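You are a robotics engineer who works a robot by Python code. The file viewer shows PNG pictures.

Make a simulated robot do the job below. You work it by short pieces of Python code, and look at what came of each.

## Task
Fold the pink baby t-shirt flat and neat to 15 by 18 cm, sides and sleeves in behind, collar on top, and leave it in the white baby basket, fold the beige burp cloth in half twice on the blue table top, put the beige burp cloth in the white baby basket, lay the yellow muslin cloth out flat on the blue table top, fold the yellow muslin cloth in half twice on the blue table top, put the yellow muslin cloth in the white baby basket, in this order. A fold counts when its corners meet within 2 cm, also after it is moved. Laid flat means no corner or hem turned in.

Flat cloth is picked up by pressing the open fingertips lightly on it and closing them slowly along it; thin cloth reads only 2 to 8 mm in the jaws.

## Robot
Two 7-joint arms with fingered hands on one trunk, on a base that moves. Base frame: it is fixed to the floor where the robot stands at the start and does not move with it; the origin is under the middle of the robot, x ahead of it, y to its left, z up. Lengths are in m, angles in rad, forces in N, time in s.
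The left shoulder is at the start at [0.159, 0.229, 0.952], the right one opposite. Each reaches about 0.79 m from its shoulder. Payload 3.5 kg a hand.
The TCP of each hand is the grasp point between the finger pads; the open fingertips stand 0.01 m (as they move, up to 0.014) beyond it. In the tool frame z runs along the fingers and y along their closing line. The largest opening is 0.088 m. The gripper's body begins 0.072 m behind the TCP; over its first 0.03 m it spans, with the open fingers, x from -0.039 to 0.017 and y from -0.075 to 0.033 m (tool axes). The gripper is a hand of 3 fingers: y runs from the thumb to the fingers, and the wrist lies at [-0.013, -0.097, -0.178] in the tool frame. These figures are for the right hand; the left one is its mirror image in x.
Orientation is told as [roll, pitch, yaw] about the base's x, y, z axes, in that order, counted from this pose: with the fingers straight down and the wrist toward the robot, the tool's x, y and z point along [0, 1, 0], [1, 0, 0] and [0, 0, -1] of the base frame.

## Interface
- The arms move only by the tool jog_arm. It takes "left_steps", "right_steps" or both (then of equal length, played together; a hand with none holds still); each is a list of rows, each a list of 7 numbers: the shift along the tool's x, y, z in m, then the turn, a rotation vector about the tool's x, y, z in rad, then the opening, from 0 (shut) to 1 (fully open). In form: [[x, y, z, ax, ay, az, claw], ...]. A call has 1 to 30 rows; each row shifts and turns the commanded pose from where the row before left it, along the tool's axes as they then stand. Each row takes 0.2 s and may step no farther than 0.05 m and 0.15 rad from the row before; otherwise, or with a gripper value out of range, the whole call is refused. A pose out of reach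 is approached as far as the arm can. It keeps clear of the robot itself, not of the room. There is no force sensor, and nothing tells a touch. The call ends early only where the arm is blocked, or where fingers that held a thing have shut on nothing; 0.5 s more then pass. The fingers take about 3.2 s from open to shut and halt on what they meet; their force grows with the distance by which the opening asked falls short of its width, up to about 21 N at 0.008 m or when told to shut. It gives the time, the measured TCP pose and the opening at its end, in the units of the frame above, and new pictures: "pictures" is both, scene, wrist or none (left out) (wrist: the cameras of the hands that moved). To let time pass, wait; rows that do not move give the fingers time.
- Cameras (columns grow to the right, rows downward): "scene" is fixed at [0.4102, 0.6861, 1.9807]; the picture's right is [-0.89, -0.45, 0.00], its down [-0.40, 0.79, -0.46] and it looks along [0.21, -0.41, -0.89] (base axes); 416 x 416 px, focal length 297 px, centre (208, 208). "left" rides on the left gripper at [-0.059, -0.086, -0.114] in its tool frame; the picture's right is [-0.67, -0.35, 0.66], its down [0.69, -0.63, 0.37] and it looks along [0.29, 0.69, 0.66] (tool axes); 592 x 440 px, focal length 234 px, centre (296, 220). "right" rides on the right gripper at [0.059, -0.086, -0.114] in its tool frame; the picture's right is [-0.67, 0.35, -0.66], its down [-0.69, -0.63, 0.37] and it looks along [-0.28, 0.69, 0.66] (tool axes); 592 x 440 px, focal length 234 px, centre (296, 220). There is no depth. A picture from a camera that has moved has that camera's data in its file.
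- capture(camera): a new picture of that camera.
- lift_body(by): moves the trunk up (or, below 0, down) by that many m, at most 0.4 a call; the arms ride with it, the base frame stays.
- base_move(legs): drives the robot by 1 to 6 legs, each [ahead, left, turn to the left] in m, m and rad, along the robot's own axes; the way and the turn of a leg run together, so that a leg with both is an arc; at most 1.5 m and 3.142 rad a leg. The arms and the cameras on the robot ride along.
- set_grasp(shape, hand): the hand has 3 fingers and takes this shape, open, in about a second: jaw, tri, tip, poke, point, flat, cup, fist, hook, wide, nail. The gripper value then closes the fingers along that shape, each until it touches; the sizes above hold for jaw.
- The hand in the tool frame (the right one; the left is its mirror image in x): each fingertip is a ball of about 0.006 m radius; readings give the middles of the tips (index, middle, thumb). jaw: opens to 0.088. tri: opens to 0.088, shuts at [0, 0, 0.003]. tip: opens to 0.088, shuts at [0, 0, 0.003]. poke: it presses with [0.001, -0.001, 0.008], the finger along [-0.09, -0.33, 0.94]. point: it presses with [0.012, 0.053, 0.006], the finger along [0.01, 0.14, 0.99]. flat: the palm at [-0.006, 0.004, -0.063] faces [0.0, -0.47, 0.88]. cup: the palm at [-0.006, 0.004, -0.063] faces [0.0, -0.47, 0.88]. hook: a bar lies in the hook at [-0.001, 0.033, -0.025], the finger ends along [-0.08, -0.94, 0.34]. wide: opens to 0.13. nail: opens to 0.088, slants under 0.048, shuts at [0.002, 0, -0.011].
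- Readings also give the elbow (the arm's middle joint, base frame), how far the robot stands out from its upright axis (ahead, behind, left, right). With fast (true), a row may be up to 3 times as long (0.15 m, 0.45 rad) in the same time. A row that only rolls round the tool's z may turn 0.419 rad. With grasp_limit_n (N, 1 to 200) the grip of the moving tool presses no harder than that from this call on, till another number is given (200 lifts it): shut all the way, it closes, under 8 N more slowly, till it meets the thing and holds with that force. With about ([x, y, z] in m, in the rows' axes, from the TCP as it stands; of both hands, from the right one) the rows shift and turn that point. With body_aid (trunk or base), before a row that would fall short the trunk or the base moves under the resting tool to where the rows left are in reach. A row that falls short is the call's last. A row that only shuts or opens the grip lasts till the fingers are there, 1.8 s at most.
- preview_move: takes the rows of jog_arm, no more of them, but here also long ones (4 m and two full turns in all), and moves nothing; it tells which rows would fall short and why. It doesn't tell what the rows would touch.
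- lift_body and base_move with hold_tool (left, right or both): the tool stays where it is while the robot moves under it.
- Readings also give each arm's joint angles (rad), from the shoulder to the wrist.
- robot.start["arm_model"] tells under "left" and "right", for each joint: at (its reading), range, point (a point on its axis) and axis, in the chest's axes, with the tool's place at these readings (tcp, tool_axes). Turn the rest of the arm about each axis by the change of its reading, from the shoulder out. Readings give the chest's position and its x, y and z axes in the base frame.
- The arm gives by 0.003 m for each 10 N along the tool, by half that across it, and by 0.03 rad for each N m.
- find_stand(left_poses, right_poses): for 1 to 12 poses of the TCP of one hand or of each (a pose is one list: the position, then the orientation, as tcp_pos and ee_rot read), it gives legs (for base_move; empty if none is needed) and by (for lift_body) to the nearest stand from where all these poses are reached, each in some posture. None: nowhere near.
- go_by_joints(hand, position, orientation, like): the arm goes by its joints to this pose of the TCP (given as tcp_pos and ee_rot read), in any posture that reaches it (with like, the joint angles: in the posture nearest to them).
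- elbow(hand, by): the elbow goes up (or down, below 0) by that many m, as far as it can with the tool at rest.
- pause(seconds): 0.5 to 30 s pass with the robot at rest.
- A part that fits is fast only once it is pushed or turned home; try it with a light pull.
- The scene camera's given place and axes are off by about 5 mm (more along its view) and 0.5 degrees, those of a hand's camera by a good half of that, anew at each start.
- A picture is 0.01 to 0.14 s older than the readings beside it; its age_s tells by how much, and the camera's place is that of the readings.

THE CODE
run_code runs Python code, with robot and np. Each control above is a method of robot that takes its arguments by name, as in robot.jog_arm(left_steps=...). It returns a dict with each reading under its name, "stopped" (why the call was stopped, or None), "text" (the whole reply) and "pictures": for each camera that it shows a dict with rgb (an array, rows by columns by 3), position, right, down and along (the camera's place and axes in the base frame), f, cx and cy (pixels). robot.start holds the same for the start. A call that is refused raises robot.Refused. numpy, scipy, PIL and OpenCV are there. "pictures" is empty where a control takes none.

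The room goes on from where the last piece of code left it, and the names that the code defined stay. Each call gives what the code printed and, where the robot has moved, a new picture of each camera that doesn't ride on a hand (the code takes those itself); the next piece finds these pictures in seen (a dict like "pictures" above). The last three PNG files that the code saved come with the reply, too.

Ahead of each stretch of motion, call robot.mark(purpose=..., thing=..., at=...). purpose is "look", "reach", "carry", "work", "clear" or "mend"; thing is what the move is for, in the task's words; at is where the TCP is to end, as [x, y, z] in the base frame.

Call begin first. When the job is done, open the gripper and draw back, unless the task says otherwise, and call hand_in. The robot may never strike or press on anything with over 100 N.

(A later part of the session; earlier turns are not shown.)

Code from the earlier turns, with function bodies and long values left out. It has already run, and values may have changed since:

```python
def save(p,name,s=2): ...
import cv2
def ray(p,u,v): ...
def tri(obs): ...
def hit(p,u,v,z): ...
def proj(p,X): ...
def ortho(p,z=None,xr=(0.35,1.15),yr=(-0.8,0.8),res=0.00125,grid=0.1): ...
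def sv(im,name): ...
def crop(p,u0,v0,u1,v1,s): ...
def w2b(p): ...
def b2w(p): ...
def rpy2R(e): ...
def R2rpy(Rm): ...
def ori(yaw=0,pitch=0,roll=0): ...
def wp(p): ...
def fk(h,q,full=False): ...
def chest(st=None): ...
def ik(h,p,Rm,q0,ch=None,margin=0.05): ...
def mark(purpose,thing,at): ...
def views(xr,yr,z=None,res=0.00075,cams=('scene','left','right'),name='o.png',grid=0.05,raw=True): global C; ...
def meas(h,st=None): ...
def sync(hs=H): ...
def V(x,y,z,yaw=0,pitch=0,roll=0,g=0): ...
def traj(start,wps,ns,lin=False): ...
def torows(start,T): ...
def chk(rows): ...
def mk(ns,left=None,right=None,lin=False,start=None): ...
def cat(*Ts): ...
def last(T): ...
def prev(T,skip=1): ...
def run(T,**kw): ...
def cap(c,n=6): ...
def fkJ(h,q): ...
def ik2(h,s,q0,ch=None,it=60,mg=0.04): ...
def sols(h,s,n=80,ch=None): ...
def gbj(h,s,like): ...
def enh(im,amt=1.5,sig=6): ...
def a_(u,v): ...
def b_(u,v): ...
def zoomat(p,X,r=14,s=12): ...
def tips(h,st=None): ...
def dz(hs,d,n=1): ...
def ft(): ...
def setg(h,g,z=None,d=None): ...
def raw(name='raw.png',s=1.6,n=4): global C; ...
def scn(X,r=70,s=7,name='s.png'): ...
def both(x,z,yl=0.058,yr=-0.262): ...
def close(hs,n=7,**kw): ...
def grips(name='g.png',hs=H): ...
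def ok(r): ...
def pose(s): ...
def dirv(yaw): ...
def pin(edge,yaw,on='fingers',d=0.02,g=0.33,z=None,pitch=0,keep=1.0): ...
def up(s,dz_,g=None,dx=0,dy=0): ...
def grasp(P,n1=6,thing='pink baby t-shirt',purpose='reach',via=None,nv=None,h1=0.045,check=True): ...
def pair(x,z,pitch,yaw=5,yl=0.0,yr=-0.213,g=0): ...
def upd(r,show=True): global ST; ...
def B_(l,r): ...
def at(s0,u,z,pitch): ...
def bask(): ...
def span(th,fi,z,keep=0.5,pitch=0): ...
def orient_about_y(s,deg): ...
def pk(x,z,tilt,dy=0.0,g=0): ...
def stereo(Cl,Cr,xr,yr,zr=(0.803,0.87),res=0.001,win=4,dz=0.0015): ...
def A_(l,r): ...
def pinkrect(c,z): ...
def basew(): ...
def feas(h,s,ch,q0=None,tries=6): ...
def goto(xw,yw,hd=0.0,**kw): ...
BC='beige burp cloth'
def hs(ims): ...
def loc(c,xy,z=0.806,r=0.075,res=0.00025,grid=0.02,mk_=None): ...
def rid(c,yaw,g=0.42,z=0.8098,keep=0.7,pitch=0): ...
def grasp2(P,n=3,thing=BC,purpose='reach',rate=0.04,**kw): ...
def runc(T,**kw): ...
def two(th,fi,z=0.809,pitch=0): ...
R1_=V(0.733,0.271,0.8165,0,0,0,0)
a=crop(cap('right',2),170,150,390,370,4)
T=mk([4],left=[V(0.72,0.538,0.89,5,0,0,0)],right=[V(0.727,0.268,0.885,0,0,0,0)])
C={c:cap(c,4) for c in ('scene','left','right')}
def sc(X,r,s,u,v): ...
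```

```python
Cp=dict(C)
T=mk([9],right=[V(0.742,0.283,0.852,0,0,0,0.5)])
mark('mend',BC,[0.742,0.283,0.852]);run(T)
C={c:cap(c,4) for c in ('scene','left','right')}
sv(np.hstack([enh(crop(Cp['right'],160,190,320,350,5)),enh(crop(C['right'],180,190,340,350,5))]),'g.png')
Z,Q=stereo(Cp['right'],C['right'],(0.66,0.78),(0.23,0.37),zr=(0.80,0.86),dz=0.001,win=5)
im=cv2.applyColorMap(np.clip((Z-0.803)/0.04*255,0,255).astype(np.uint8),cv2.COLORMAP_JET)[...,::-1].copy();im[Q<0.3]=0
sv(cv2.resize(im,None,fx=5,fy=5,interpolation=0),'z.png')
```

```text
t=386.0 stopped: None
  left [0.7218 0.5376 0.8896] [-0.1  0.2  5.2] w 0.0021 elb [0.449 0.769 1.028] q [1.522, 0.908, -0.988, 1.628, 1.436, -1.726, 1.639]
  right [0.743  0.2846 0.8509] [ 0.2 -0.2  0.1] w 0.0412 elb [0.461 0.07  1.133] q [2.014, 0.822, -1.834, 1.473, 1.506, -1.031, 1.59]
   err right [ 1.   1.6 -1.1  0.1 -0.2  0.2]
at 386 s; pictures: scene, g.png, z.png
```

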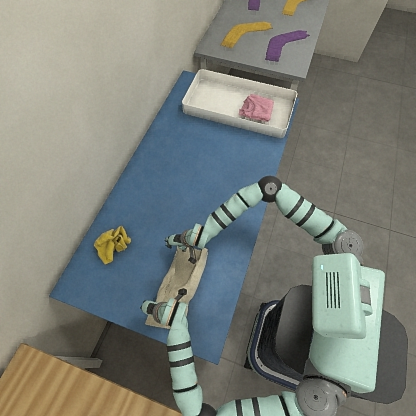

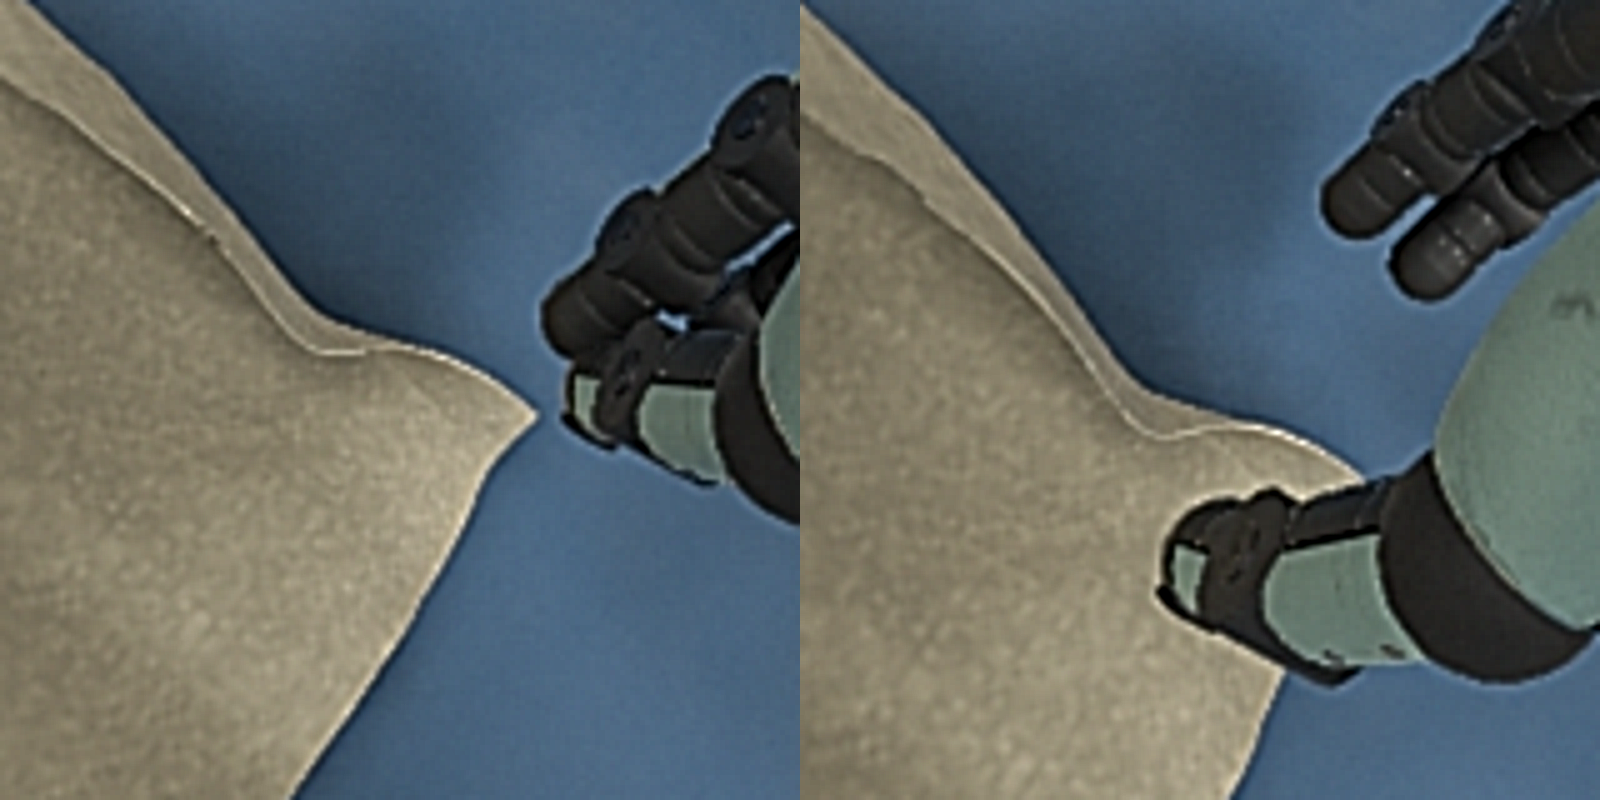

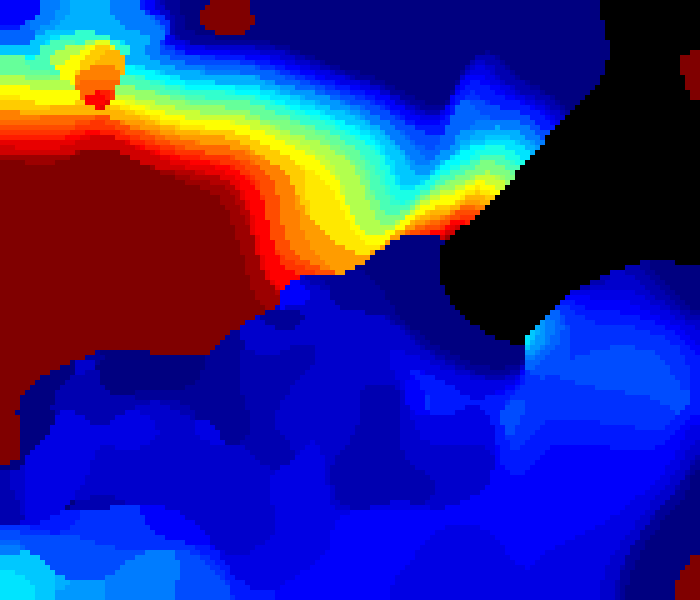

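```python
print(tri([(Cp['right'],160+320/5,190+352/5),(C['right'],180+(1155-800)/5,190+437/5)]))
print(tri([(Cp['right'],160+410/5,190+347/5),(C['right'],180+(1250-800)/5,190+427/5)]))
print(tips('right'))
```

```text
(array([0.7336, 0.2915, 0.8242]), [0.0003, 0.0003])
(array([0.7448, 0.2796, 0.8243]), [0.0002, 0.0002])
[[0.7698 0.2892 0.8473]
 [0.7707 0.2753 0.8487]
 [0.7152 0.2848 0.8494]]
at 386 s; pictures: none, as the robot has not moved
```

```python
R0_=two((0.720,0.285),(0.767,0.285),z=0.8122,pitch=-7);R1_=V(0.7255,0.285,0.8116,0,-7,0,0)
T=mk([4,2],right=[up(R0_,0.009),R0_]);mark('mend',BC,R1_[:3]);run(T)
a=crop(cap('right',1),170,150,390,370,4)
runc(mk([10,2],right=[R1_,R1_],lin=True));ft()
sv(np.hstack([a,crop(cap('right',1),170,150,390,370,4)]),'g.png')
```

```text
t=387.6 stopped: None
  left [0.7212 0.5375 0.8899] [-0.1  0.2  5.2] w 0.0021 elb [0.449 0.768 1.029] q [1.52, 0.906, -0.99, 1.627, 1.435, -1.723, 1.635]
  right [0.7439 0.2868 0.8136] [ 0.  -7.1  0.1] w 0.0351 elb [0.466 0.07  1.112] q [1.946, 0.798, -1.878, 1.536, 1.182, -0.991, 1.847]
   err right [ 0.4  1.8  1.4  0.1 -0.1  0. ]
t=390.4 stopped: None
  left [0.7217 0.5375 0.8896] [-0.1  0.2  5.2] w 0.0021 elb [0.449 0.768 1.029] q [1.52, 0.906, -0.99, 1.627, 1.435, -1.724, 1.637]
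  right [0.7262 0.2863 0.8114] [-0.1 -7.2  0.1] w 0.005 elb [0.462 0.062 1.114] q [1.95, 0.827, -1.878, 1.628, 1.147, -1.04, 1.925]
   err right [ 0.7  1.3 -0.2  0.1 -0.2 -0.1]
   left [-0.0063  0.005   0.0029  0.0093  0.0048  0.0019 -0.0003  0.0009 -0.0015] tipz [0.8867 0.8877 0.8911]
   right [ 0.0041  0.0077  0.0033 -0.0088  0.0072  0.0023  0.001  -0.0033 -0.0002] tipz [0.8091 0.81   0.8112]
at 391 s; pictures: scene, g.png
```

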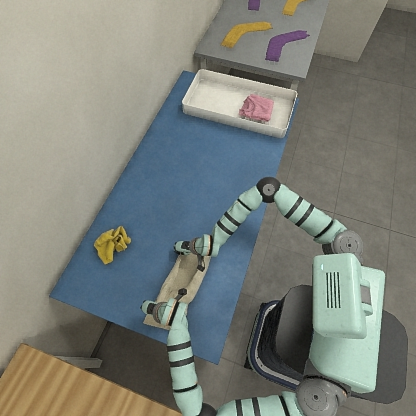

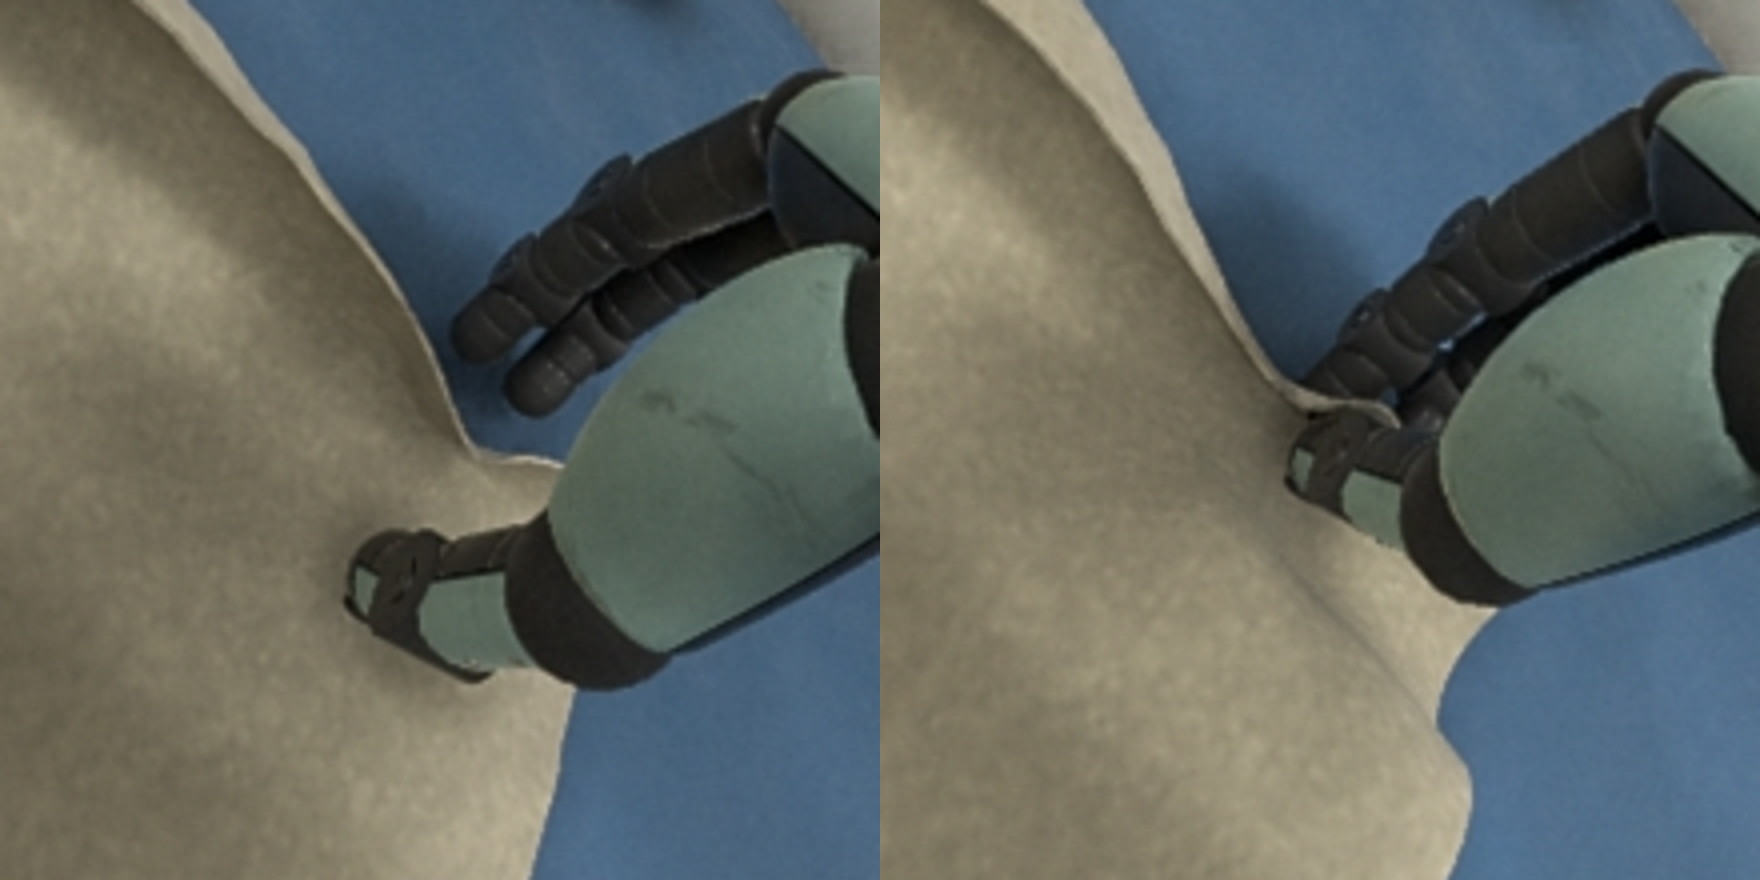

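```python
T=mk([6],left=[V(0.712,0.538,0.92,2,0,0,0)],right=[V(0.715,0.272,0.92,0,0,0,0)])
mark('mend',BC,[0.715,0.272,0.92]);runc(T);ft()
raw(n=2);scn([0.7,0.42,0.82],r=65,s=7)
```

```text
t=392.3 stopped: None
  left [0.714  0.5374 0.9194] [0.  0.  1.8] w 0.0021 elb [0.446 0.774 1.043] q [1.56, 0.944, -0.96, 1.665, 1.513, -1.756, 1.592]
  right [0.7152 0.2733 0.9201] [-0.1 -0.4  0.2] w 0.0008 elb [0.436 0.047 1.179] q [2.171, 0.949, -1.841, 1.63, 1.639, -1.129, 1.59]
   err left [ 2.  -0.6 -0.6 -0.2  0.   0. ]
   err right [ 0.2  1.3  0.1  0.2 -0.4 -0.1]
   left [-0.0063  0.005   0.0029  0.0093  0.0048  0.0019 -0.0003  0.0009 -0.0015] tipz [0.9165 0.9175 0.9209]
   right [ 0.005   0.0071  0.0042 -0.0091  0.0055  0.0025  0.0008 -0.0016  0.0016] tipz [0.9159 0.9177 0.9185]
at 393 s; pictures: scene, raw.png, s.png
```

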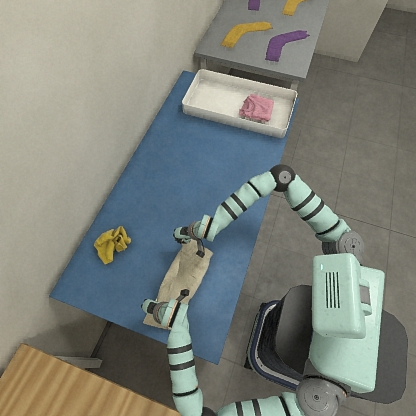

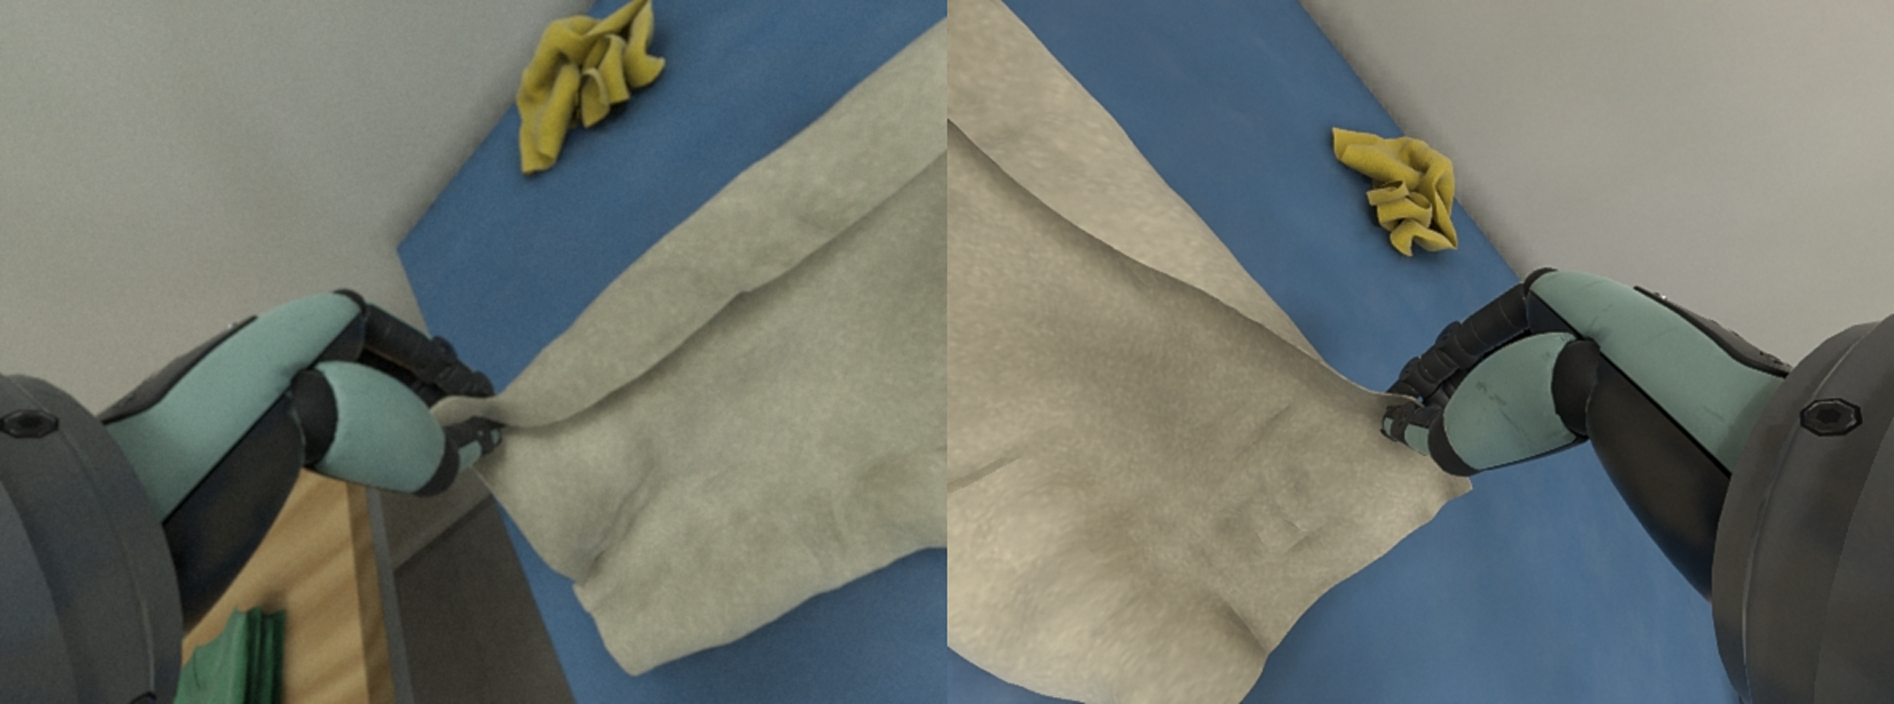

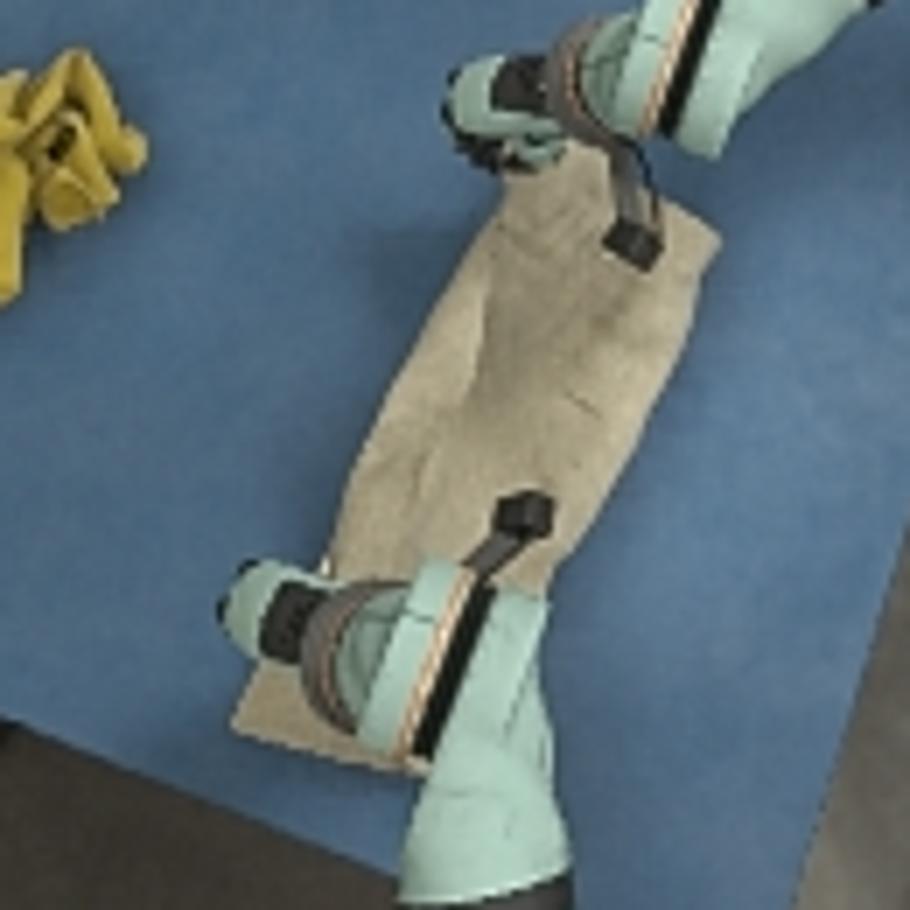

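```python
T=mk([5,6],left=[V(0.665,0.538,1.03,0,0,0,0),V(0.57,0.538,1.135,-4,0,0,0)],right=[V(0.665,0.266,1.045,0,0,0,0),V(0.57,0.263,1.16,4,0,0,0)])
if ok(prev(T)):
    mark('work',BC,[0.57,0.263,1.16]);runc(T);ft()
    raw(n=2);scn([0.58,0.40,0.98],r=85,s=6)
```

```text
left n 11 max step (np.float64(0.031), np.float64(0.016))
right n 11 max step (np.float64(0.035), np.float64(0.017))
every row is in reach
left fingertips at the last pose, as now bent (base frame): [[0.507, 0.598, 1.132], [0.506, 0.613, 1.133], [0.502, 0.603, 1.136]]
right fingertips at the last pose, as now bent (base frame): [[0.539, 0.339, 1.155], [0.54, 0.325, 1.157], [0.531, 0.333, 1.158]]
t=395.4 stopped: None
  left [0.5719 0.5371 1.1344] [ 0.  0. -4.] w 0.0021 elb [0.392 0.802 1.188] q [2.091, 1.216, -0.958, 1.901, 2.285, -2.143, 1.845]
  right [0.5701 0.2646 1.1586] [-0.1  0.   3.7] w 0.0008 elb [0.329 0.003 1.278] q [2.683, 1.218, -1.688, 1.819, 2.309, -1.663, 1.569]
   err left [ 1.9 -0.9 -0.6  0.   0.   0. ]
   err right [ 0.1  1.6 -1.4 -0.3  0.  -0.1]
   left [-0.0063  0.005   0.0029  0.0093  0.0048  0.0019  0.0015  0.     -0.0015] tipz [1.1315 1.1325 1.1359]
   right [ 0.005   0.0071  0.0042 -0.0091  0.0055  0.0025  0.0008 -0.0016  0.0016] tipz [1.1544 1.1561 1.157 ]
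at 397 s; pictures: scene, raw.png, s.png
```

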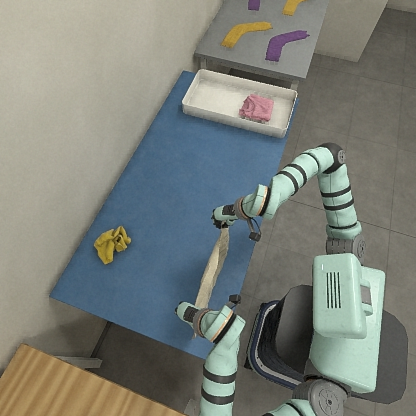

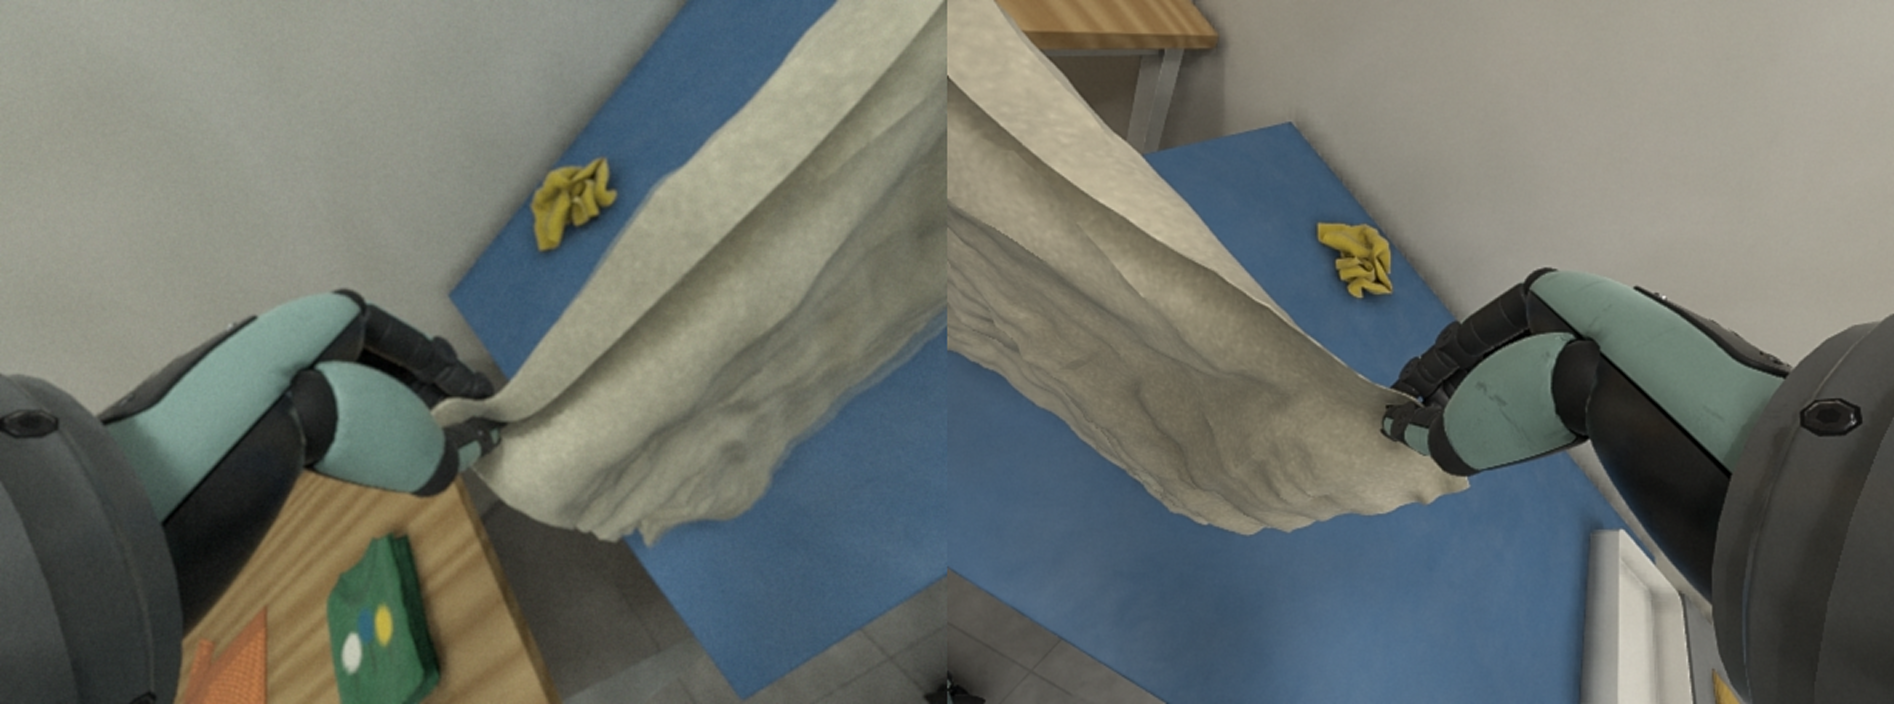

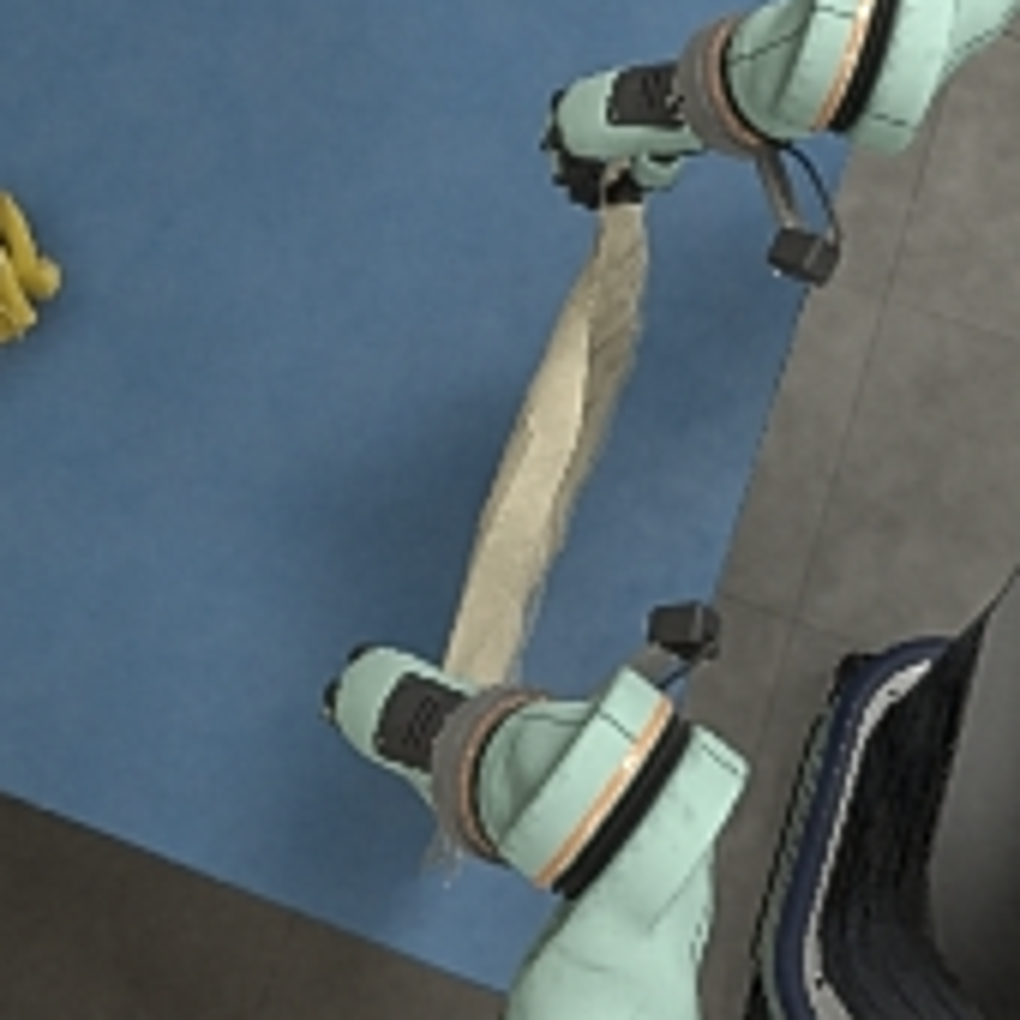

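```python
C={c:cap(c,2) for c in ('scene','left','right')}
def vplane(p,x,yr=(0.15,0.65),zr=(0.78,1.2),res=0.0008):
    ys=np.arange(yr[1],yr[0],-res);zs=np.arange(zr[1],zr[0],-res);Zz,Y=np.meshgrid(zs,ys,indexing='ij')
    Pp=np.stack([np.full_like(Y,x),Y,Zz],-1);uv=proj(p,Pp).astype(np.float32)
    im=cv2.remap(p['rgb'],uv[...,0]-0.5,uv[...,1]-0.5,cv2.INTER_CUBIC);im[((Pp-p['position'])@p['along'])<0.01]=0
    for z in np.arange(np.ceil(zr[0]/0.05)*0.05,zr[1],0.05):
        r=int((zr[1]-z)/res);cv2.line(im,(0,r),(im.shape[1],r),(255,255,255),1);cv2.putText(im,'%.2f'%z,(2,r-2),0,0.45,(255,255,0),1)
    for y in np.arange(np.ceil(yr[0]/0.05)*0.05,yr[1],0.05):
        c=int((yr[1]-y)/res);cv2.line(im,(c,0),(c,im.shape[0]),(255,255,255),1);cv2.putText(im,'%.2f'%y,(c+2,12),0,0.45,(255,255,0),1)
    return im
sv(hs([vplane(C[c],0.572) for c in ('left','right')]),'o.png')
sv(cv2.resize(np.hstack([C['left']['rgb'],C['right']['rgb']]),None,fx=1.6,fy=1.6,interpolation=cv2.INTER_CUBIC),'raw.png')
```

```text
at 397 s; pictures: o.png, raw.png
```

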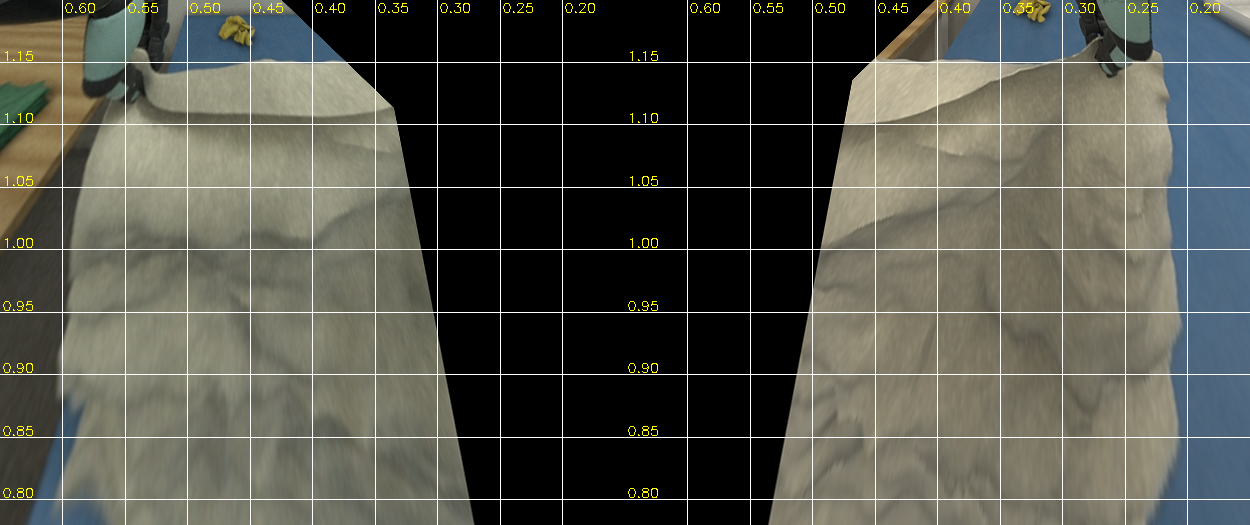

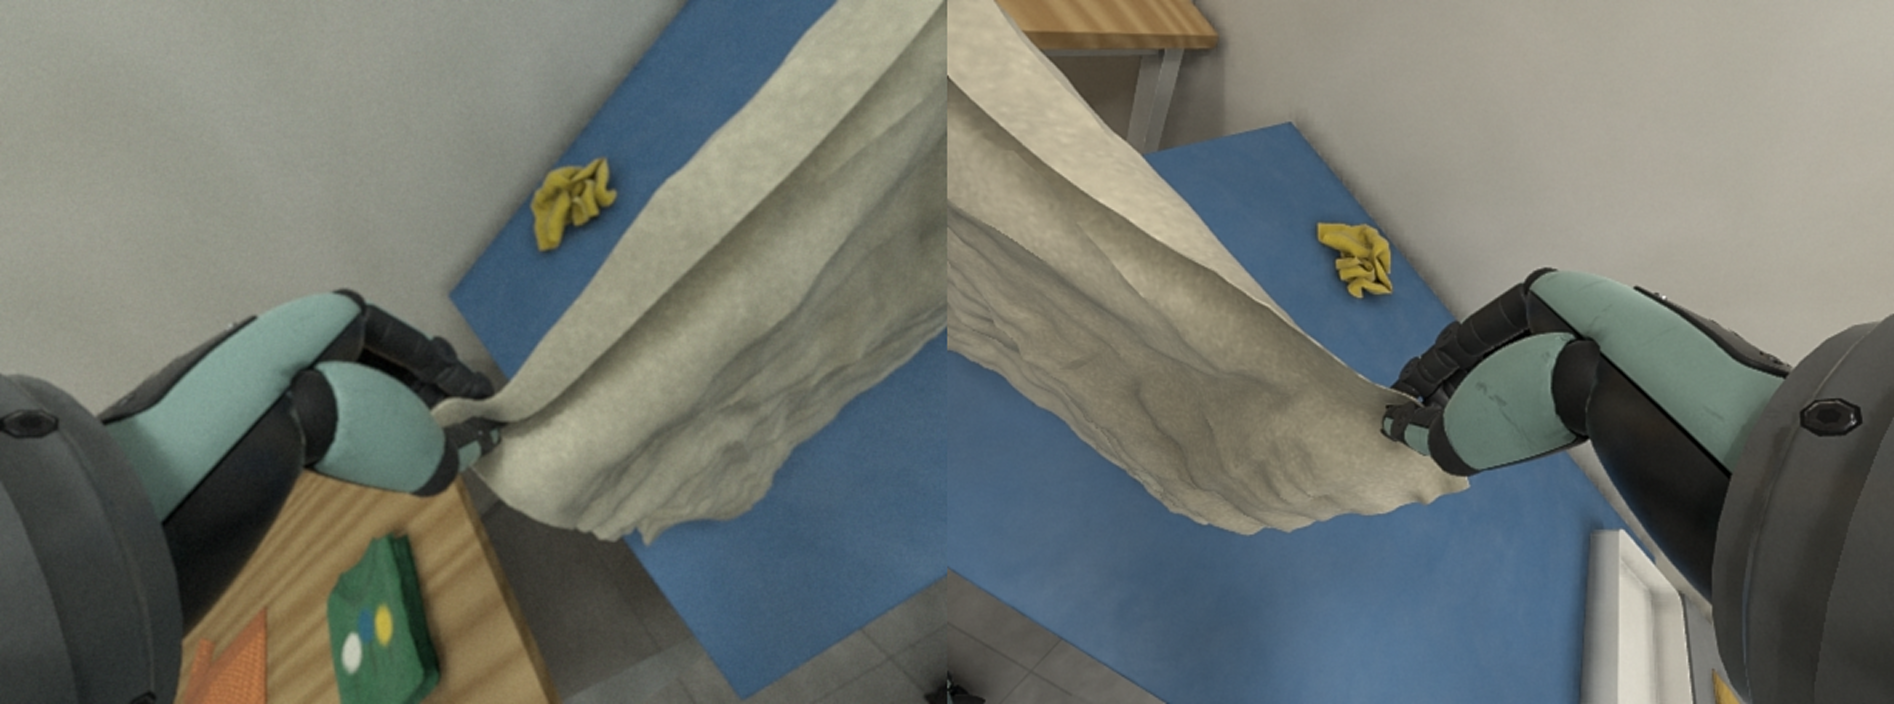

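```python
T=mk([3,3,4,4],left=[V(0.605,0.536,1.102,-3,0,0,0),V(0.655,0.536,1.065,-2,0,0,0),V(0.725,0.536,0.995,0,0,0,0),V(0.785,0.536,0.925,0,0,0,0)],
 right=[V(0.605,0.262,1.132,3,0,0,0),V(0.655,0.262,1.095,2,0,0,0),V(0.725,0.262,1.025,0,0,0,0),V(0.785,0.262,0.955,0,0,0,0)])
if ok(prev(T)):
    mark('work',BC,[0.785,0.262,0.955]);runc(T);ft()
    raw(n=2);sv(hs([ortho(C[c],z=0.805,xr=(0.5,0.85),yr=(0.18,0.64),res=0.0007,grid=0.05) for c in ('scene','left','right')]),'o.png')
```

```text
left n 14 max step (np.float64(0.03), np.float64(0.012))
right n 14 max step (np.float64(0.03), np.float64(0.012))
every row is in reach
left fingertips at the last pose, as now bent (base frame): [[0.72, 0.623, 0.922], [0.719, 0.638, 0.923], [0.716, 0.629, 0.926]]
right fingertips at the last pose, as now bent (base frame): [[0.753, 0.363, 0.951], [0.753, 0.349, 0.953], [0.745, 0.358, 0.954]]
t=400.5 stopped: None
  left [0.787  0.5357 0.9246] [ 0.   0.1 -0.2] w 0.0021 elb [0.468 0.726 1.044] q [1.623, 0.778, -0.937, 1.251, 1.443, -1.6, 1.26]
  right [0.7858 0.2634 0.9543] [ 0.1 -0.2  0.2] w 0.0008 elb [0.455 0.076 1.158] q [2.091, 0.829, -1.703, 1.213, 1.806, -1.176, 1.246]
   err left [ 2.  -0.3 -0.4 -0.2  0.1  0. ]
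   err right [ 0.8  1.4 -0.7  0.2 -0.2  0.1]
   left [-0.0063  0.005   0.0029  0.0093  0.0048  0.0019  0.0004  0.0015 -0.001 ] tipz [0.9217 0.9227 0.9256]
   right [ 0.005   0.0071  0.0042 -0.0091  0.0055  0.0025  0.0008 -0.0016  0.0016] tipz [0.9501 0.9518 0.9527]
at 401 s; pictures: scene, raw.png, o.png
```

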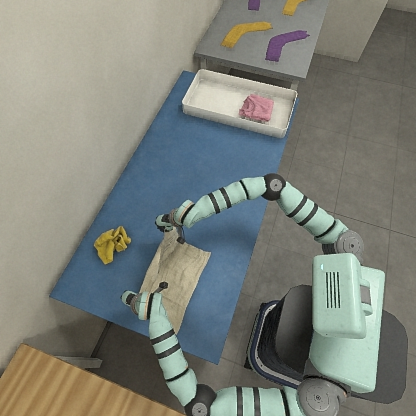

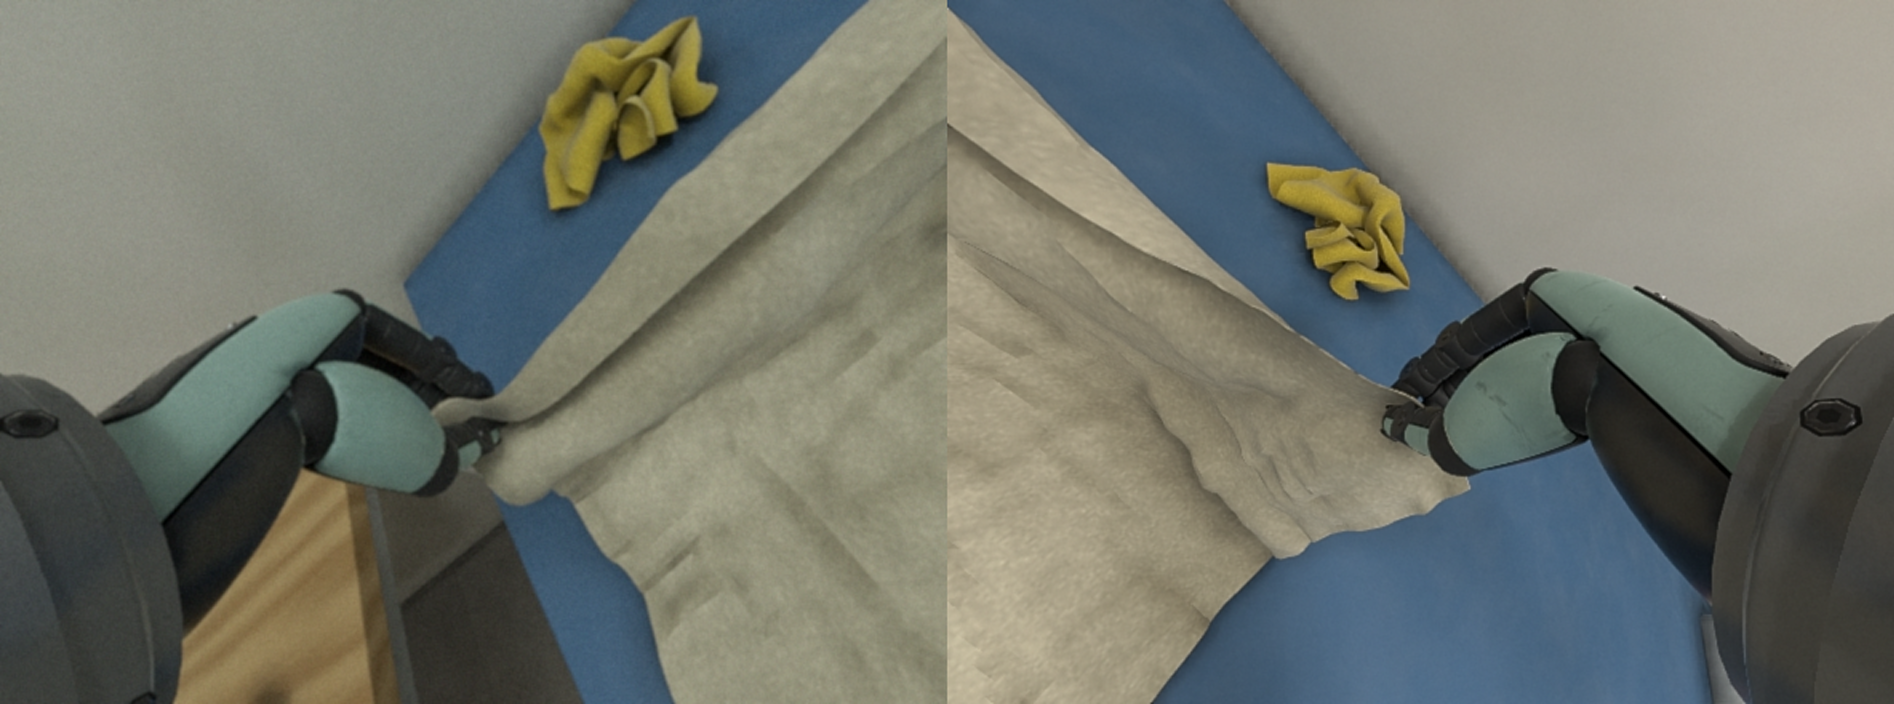

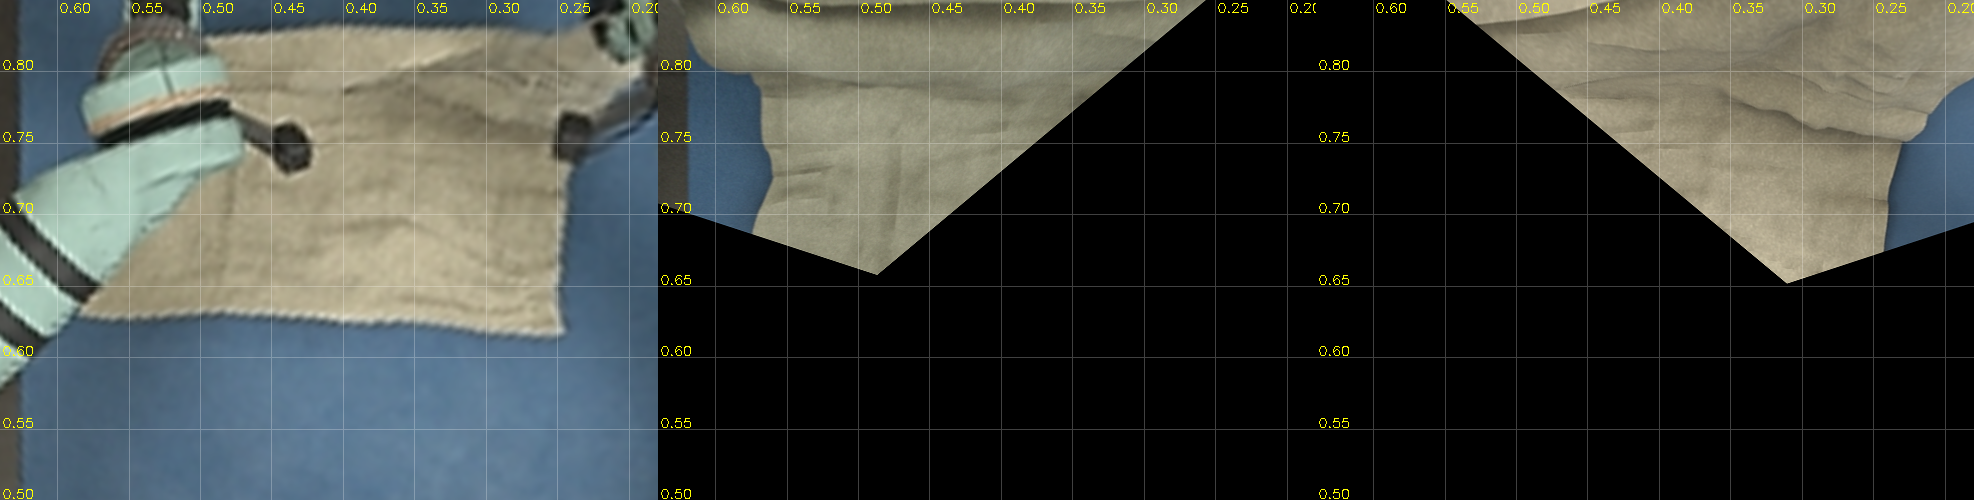

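```python
T=mk([4,3,3],left=[V(0.745,0.548,0.900,0,0,0,0),V(0.712,0.557,0.868,0,-4,0,0),V(0.692,0.560,0.838,0,-8,0,0)],
 right=[V(0.722,0.273,0.925,0,0,0,0),V(0.672,0.282,0.88,0,-4,0,0),V(0.642,0.285,0.838,0,-8,0,0)])
if ok(prev(T)):
    mark('work',BC,[0.642,0.285,0.838]);runc(T);ft()
    raw(n=2);sv(hs([ortho(C[c],z=0.805,xr=(0.55,0.85),yr=(0.18,0.64),res=0.0007,grid=0.05) for c in ('scene','left','right')]),'o.png')
```

```text
left n 10 max step (np.float64(0.017), np.float64(0.028))
right n 10 max step (np.float64(0.024), np.float64(0.028))
every row is in reach
left fingertips at the last pose, as now bent (base frame): [[0.625, 0.635, 0.836], [0.623, 0.65, 0.837], [0.62, 0.64, 0.839]]
right fingertips at the last pose, as now bent (base frame): [[0.609, 0.369, 0.834], [0.609, 0.355, 0.836], [0.601, 0.364, 0.836]]
t=403.0 stopped: None
  left [0.6937 0.5589 0.8375] [-0.1 -7.7 -0.2] w 0.0021 elb [0.413 0.812 0.989] q [1.297, 1.019, -0.962, 1.878, 1.129, -1.539, 1.621]
  right [0.6425 0.2873 0.8372] [ 0.2 -7.9  0.1] w 0.0008 elb [0.444 0.035 1.145] q [2.051, 0.956, -1.897, 2.028, 1.138, -1.271, 2.213]
   err left [ 1.7 -1.1 -0.5 -0.2  0.3 -0.1]
   err right [ 0.5  2.3 -0.8  0.1  0.1  0.2]
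   left [-0.0063  0.005   0.0029  0.0093  0.0048  0.0019  0.0004  0.0015 -0.001 ] tipz [0.8353 0.8362 0.8387]
   right [ 0.0067  0.0067  0.0038 -0.0091  0.0055  0.0025  0.0008 -0.0016  0.0016] tipz [0.8344 0.8355 0.8354]
at 403 s; pictures: scene, raw.png, o.png
```

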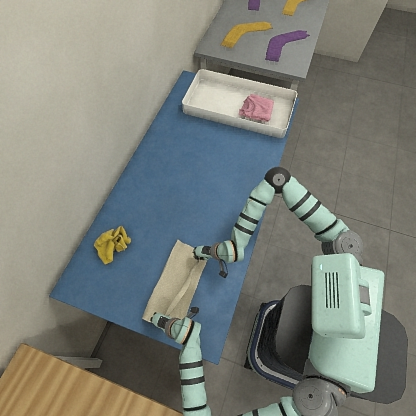

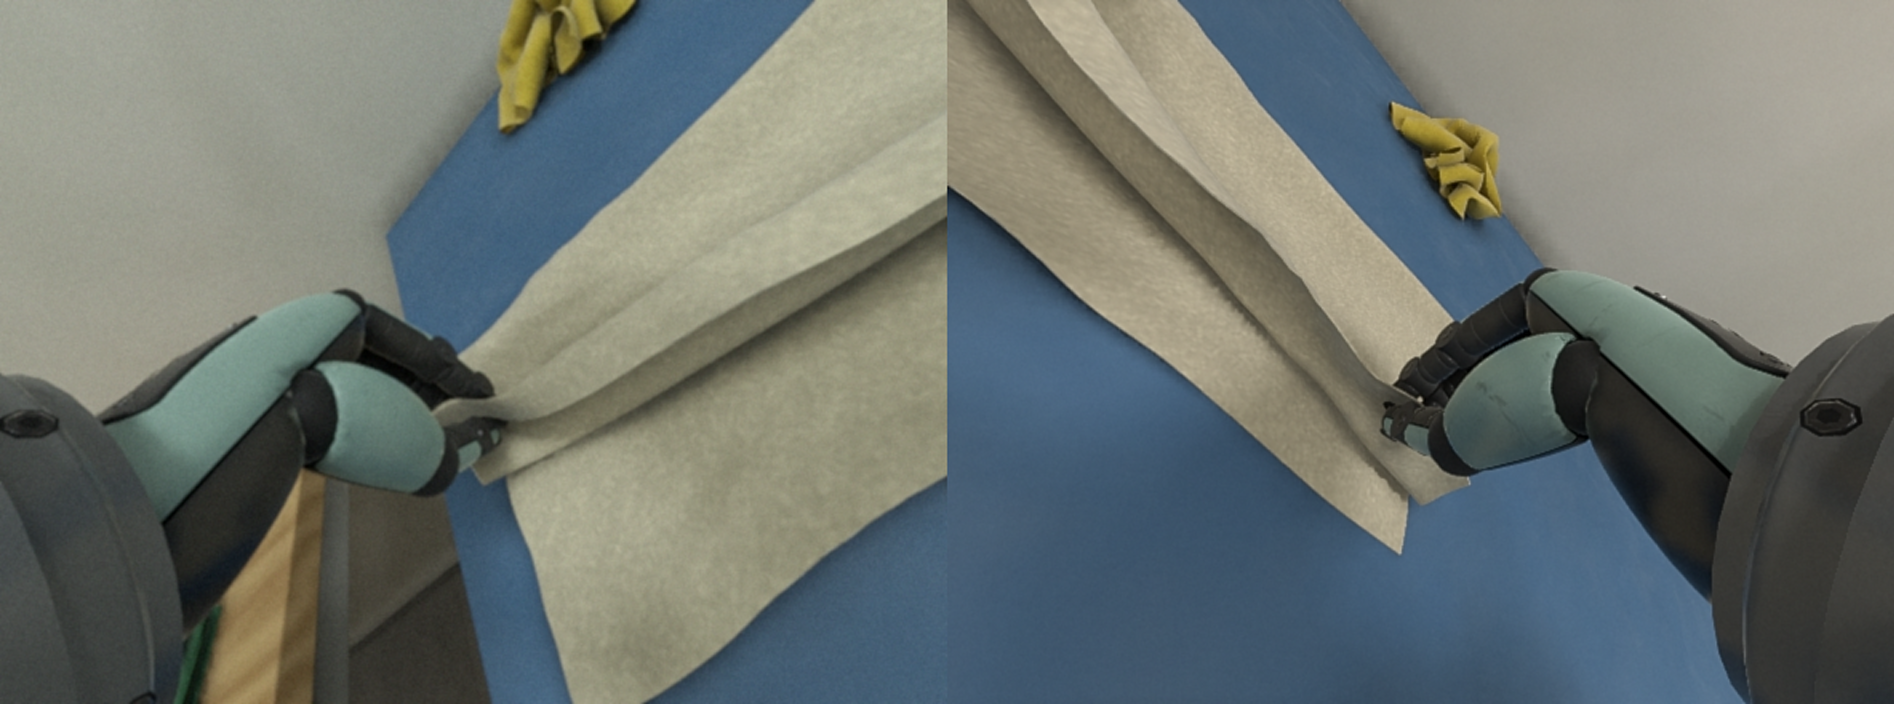

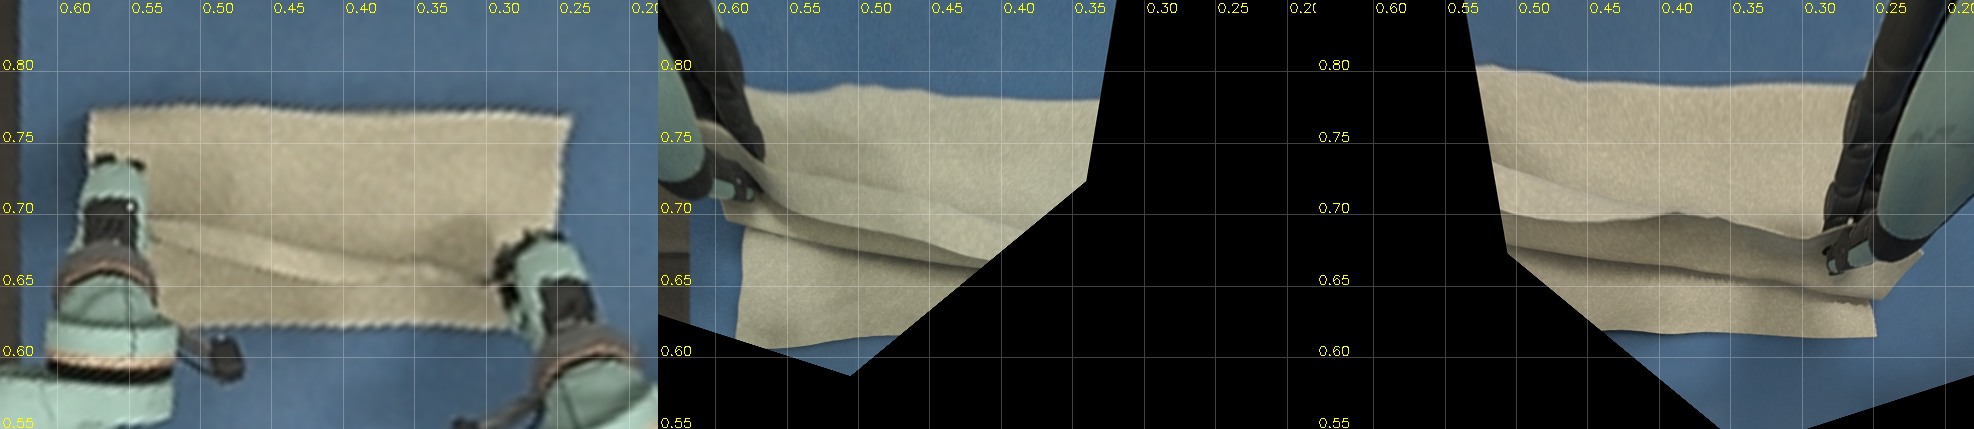

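```python
T=mk([4],left=[V(0.664,0.560,0.820,0,-8,0,0)],right=[V(0.630,0.283,0.819,0,-8,0,0)])
if ok(prev(T)):
    mark('work',BC,[0.63,0.283,0.819]);runc(T);ft()
    raw(n=2);sv(hs([ortho(C[c],z=0.805,xr=(0.55,0.85),yr=(0.18,0.64),res=0.0007,grid=0.05) for c in ('scene','left','right')]),'o.png')
```

```text
left n 4 max step (np.float64(0.011), np.float64(0.0))
right n 4 max step (np.float64(0.008), np.float64(0.0))
every row is in reach
left fingertips at the last pose, as now bent (base frame): [[0.598, 0.631, 0.818], [0.596, 0.646, 0.819], [0.592, 0.637, 0.821]]
right fingertips at the last pose, as now bent (base frame): [[0.598, 0.366, 0.815], [0.597, 0.351, 0.817], [0.589, 0.36, 0.817]]
t=404.2 stopped: None
  left [0.6651 0.5592 0.8198] [-0.1 -7.7 -0.2] w 0.0021 elb [0.401 0.824 0.979] q [1.234, 1.047, -0.972, 1.988, 1.084, -1.571, 1.705]
  right [0.6301 0.2851 0.8174] [ 0.2 -7.9  0.1] w 0.0008 elb [0.446 0.033 1.133] q [2.004, 0.949, -1.906, 2.063, 1.08, -1.304, 2.279]
   err left [ 1.1 -0.8 -0.2 -0.2  0.3 -0.1]
   err right [ 0.1  2.1 -1.6  0.1  0.1  0.2]
   left [-0.0063  0.005   0.0029  0.0093  0.0048  0.0019  0.0004  0.0015 -0.001 ] tipz [0.8176 0.8185 0.821 ]
   right [ 0.0067  0.0067  0.0038 -0.0091  0.0055  0.0025  0.0008 -0.0016  0.0016] tipz [0.8146 0.8157 0.8156]
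at 404 s; pictures: scene, raw.png, o.png
```

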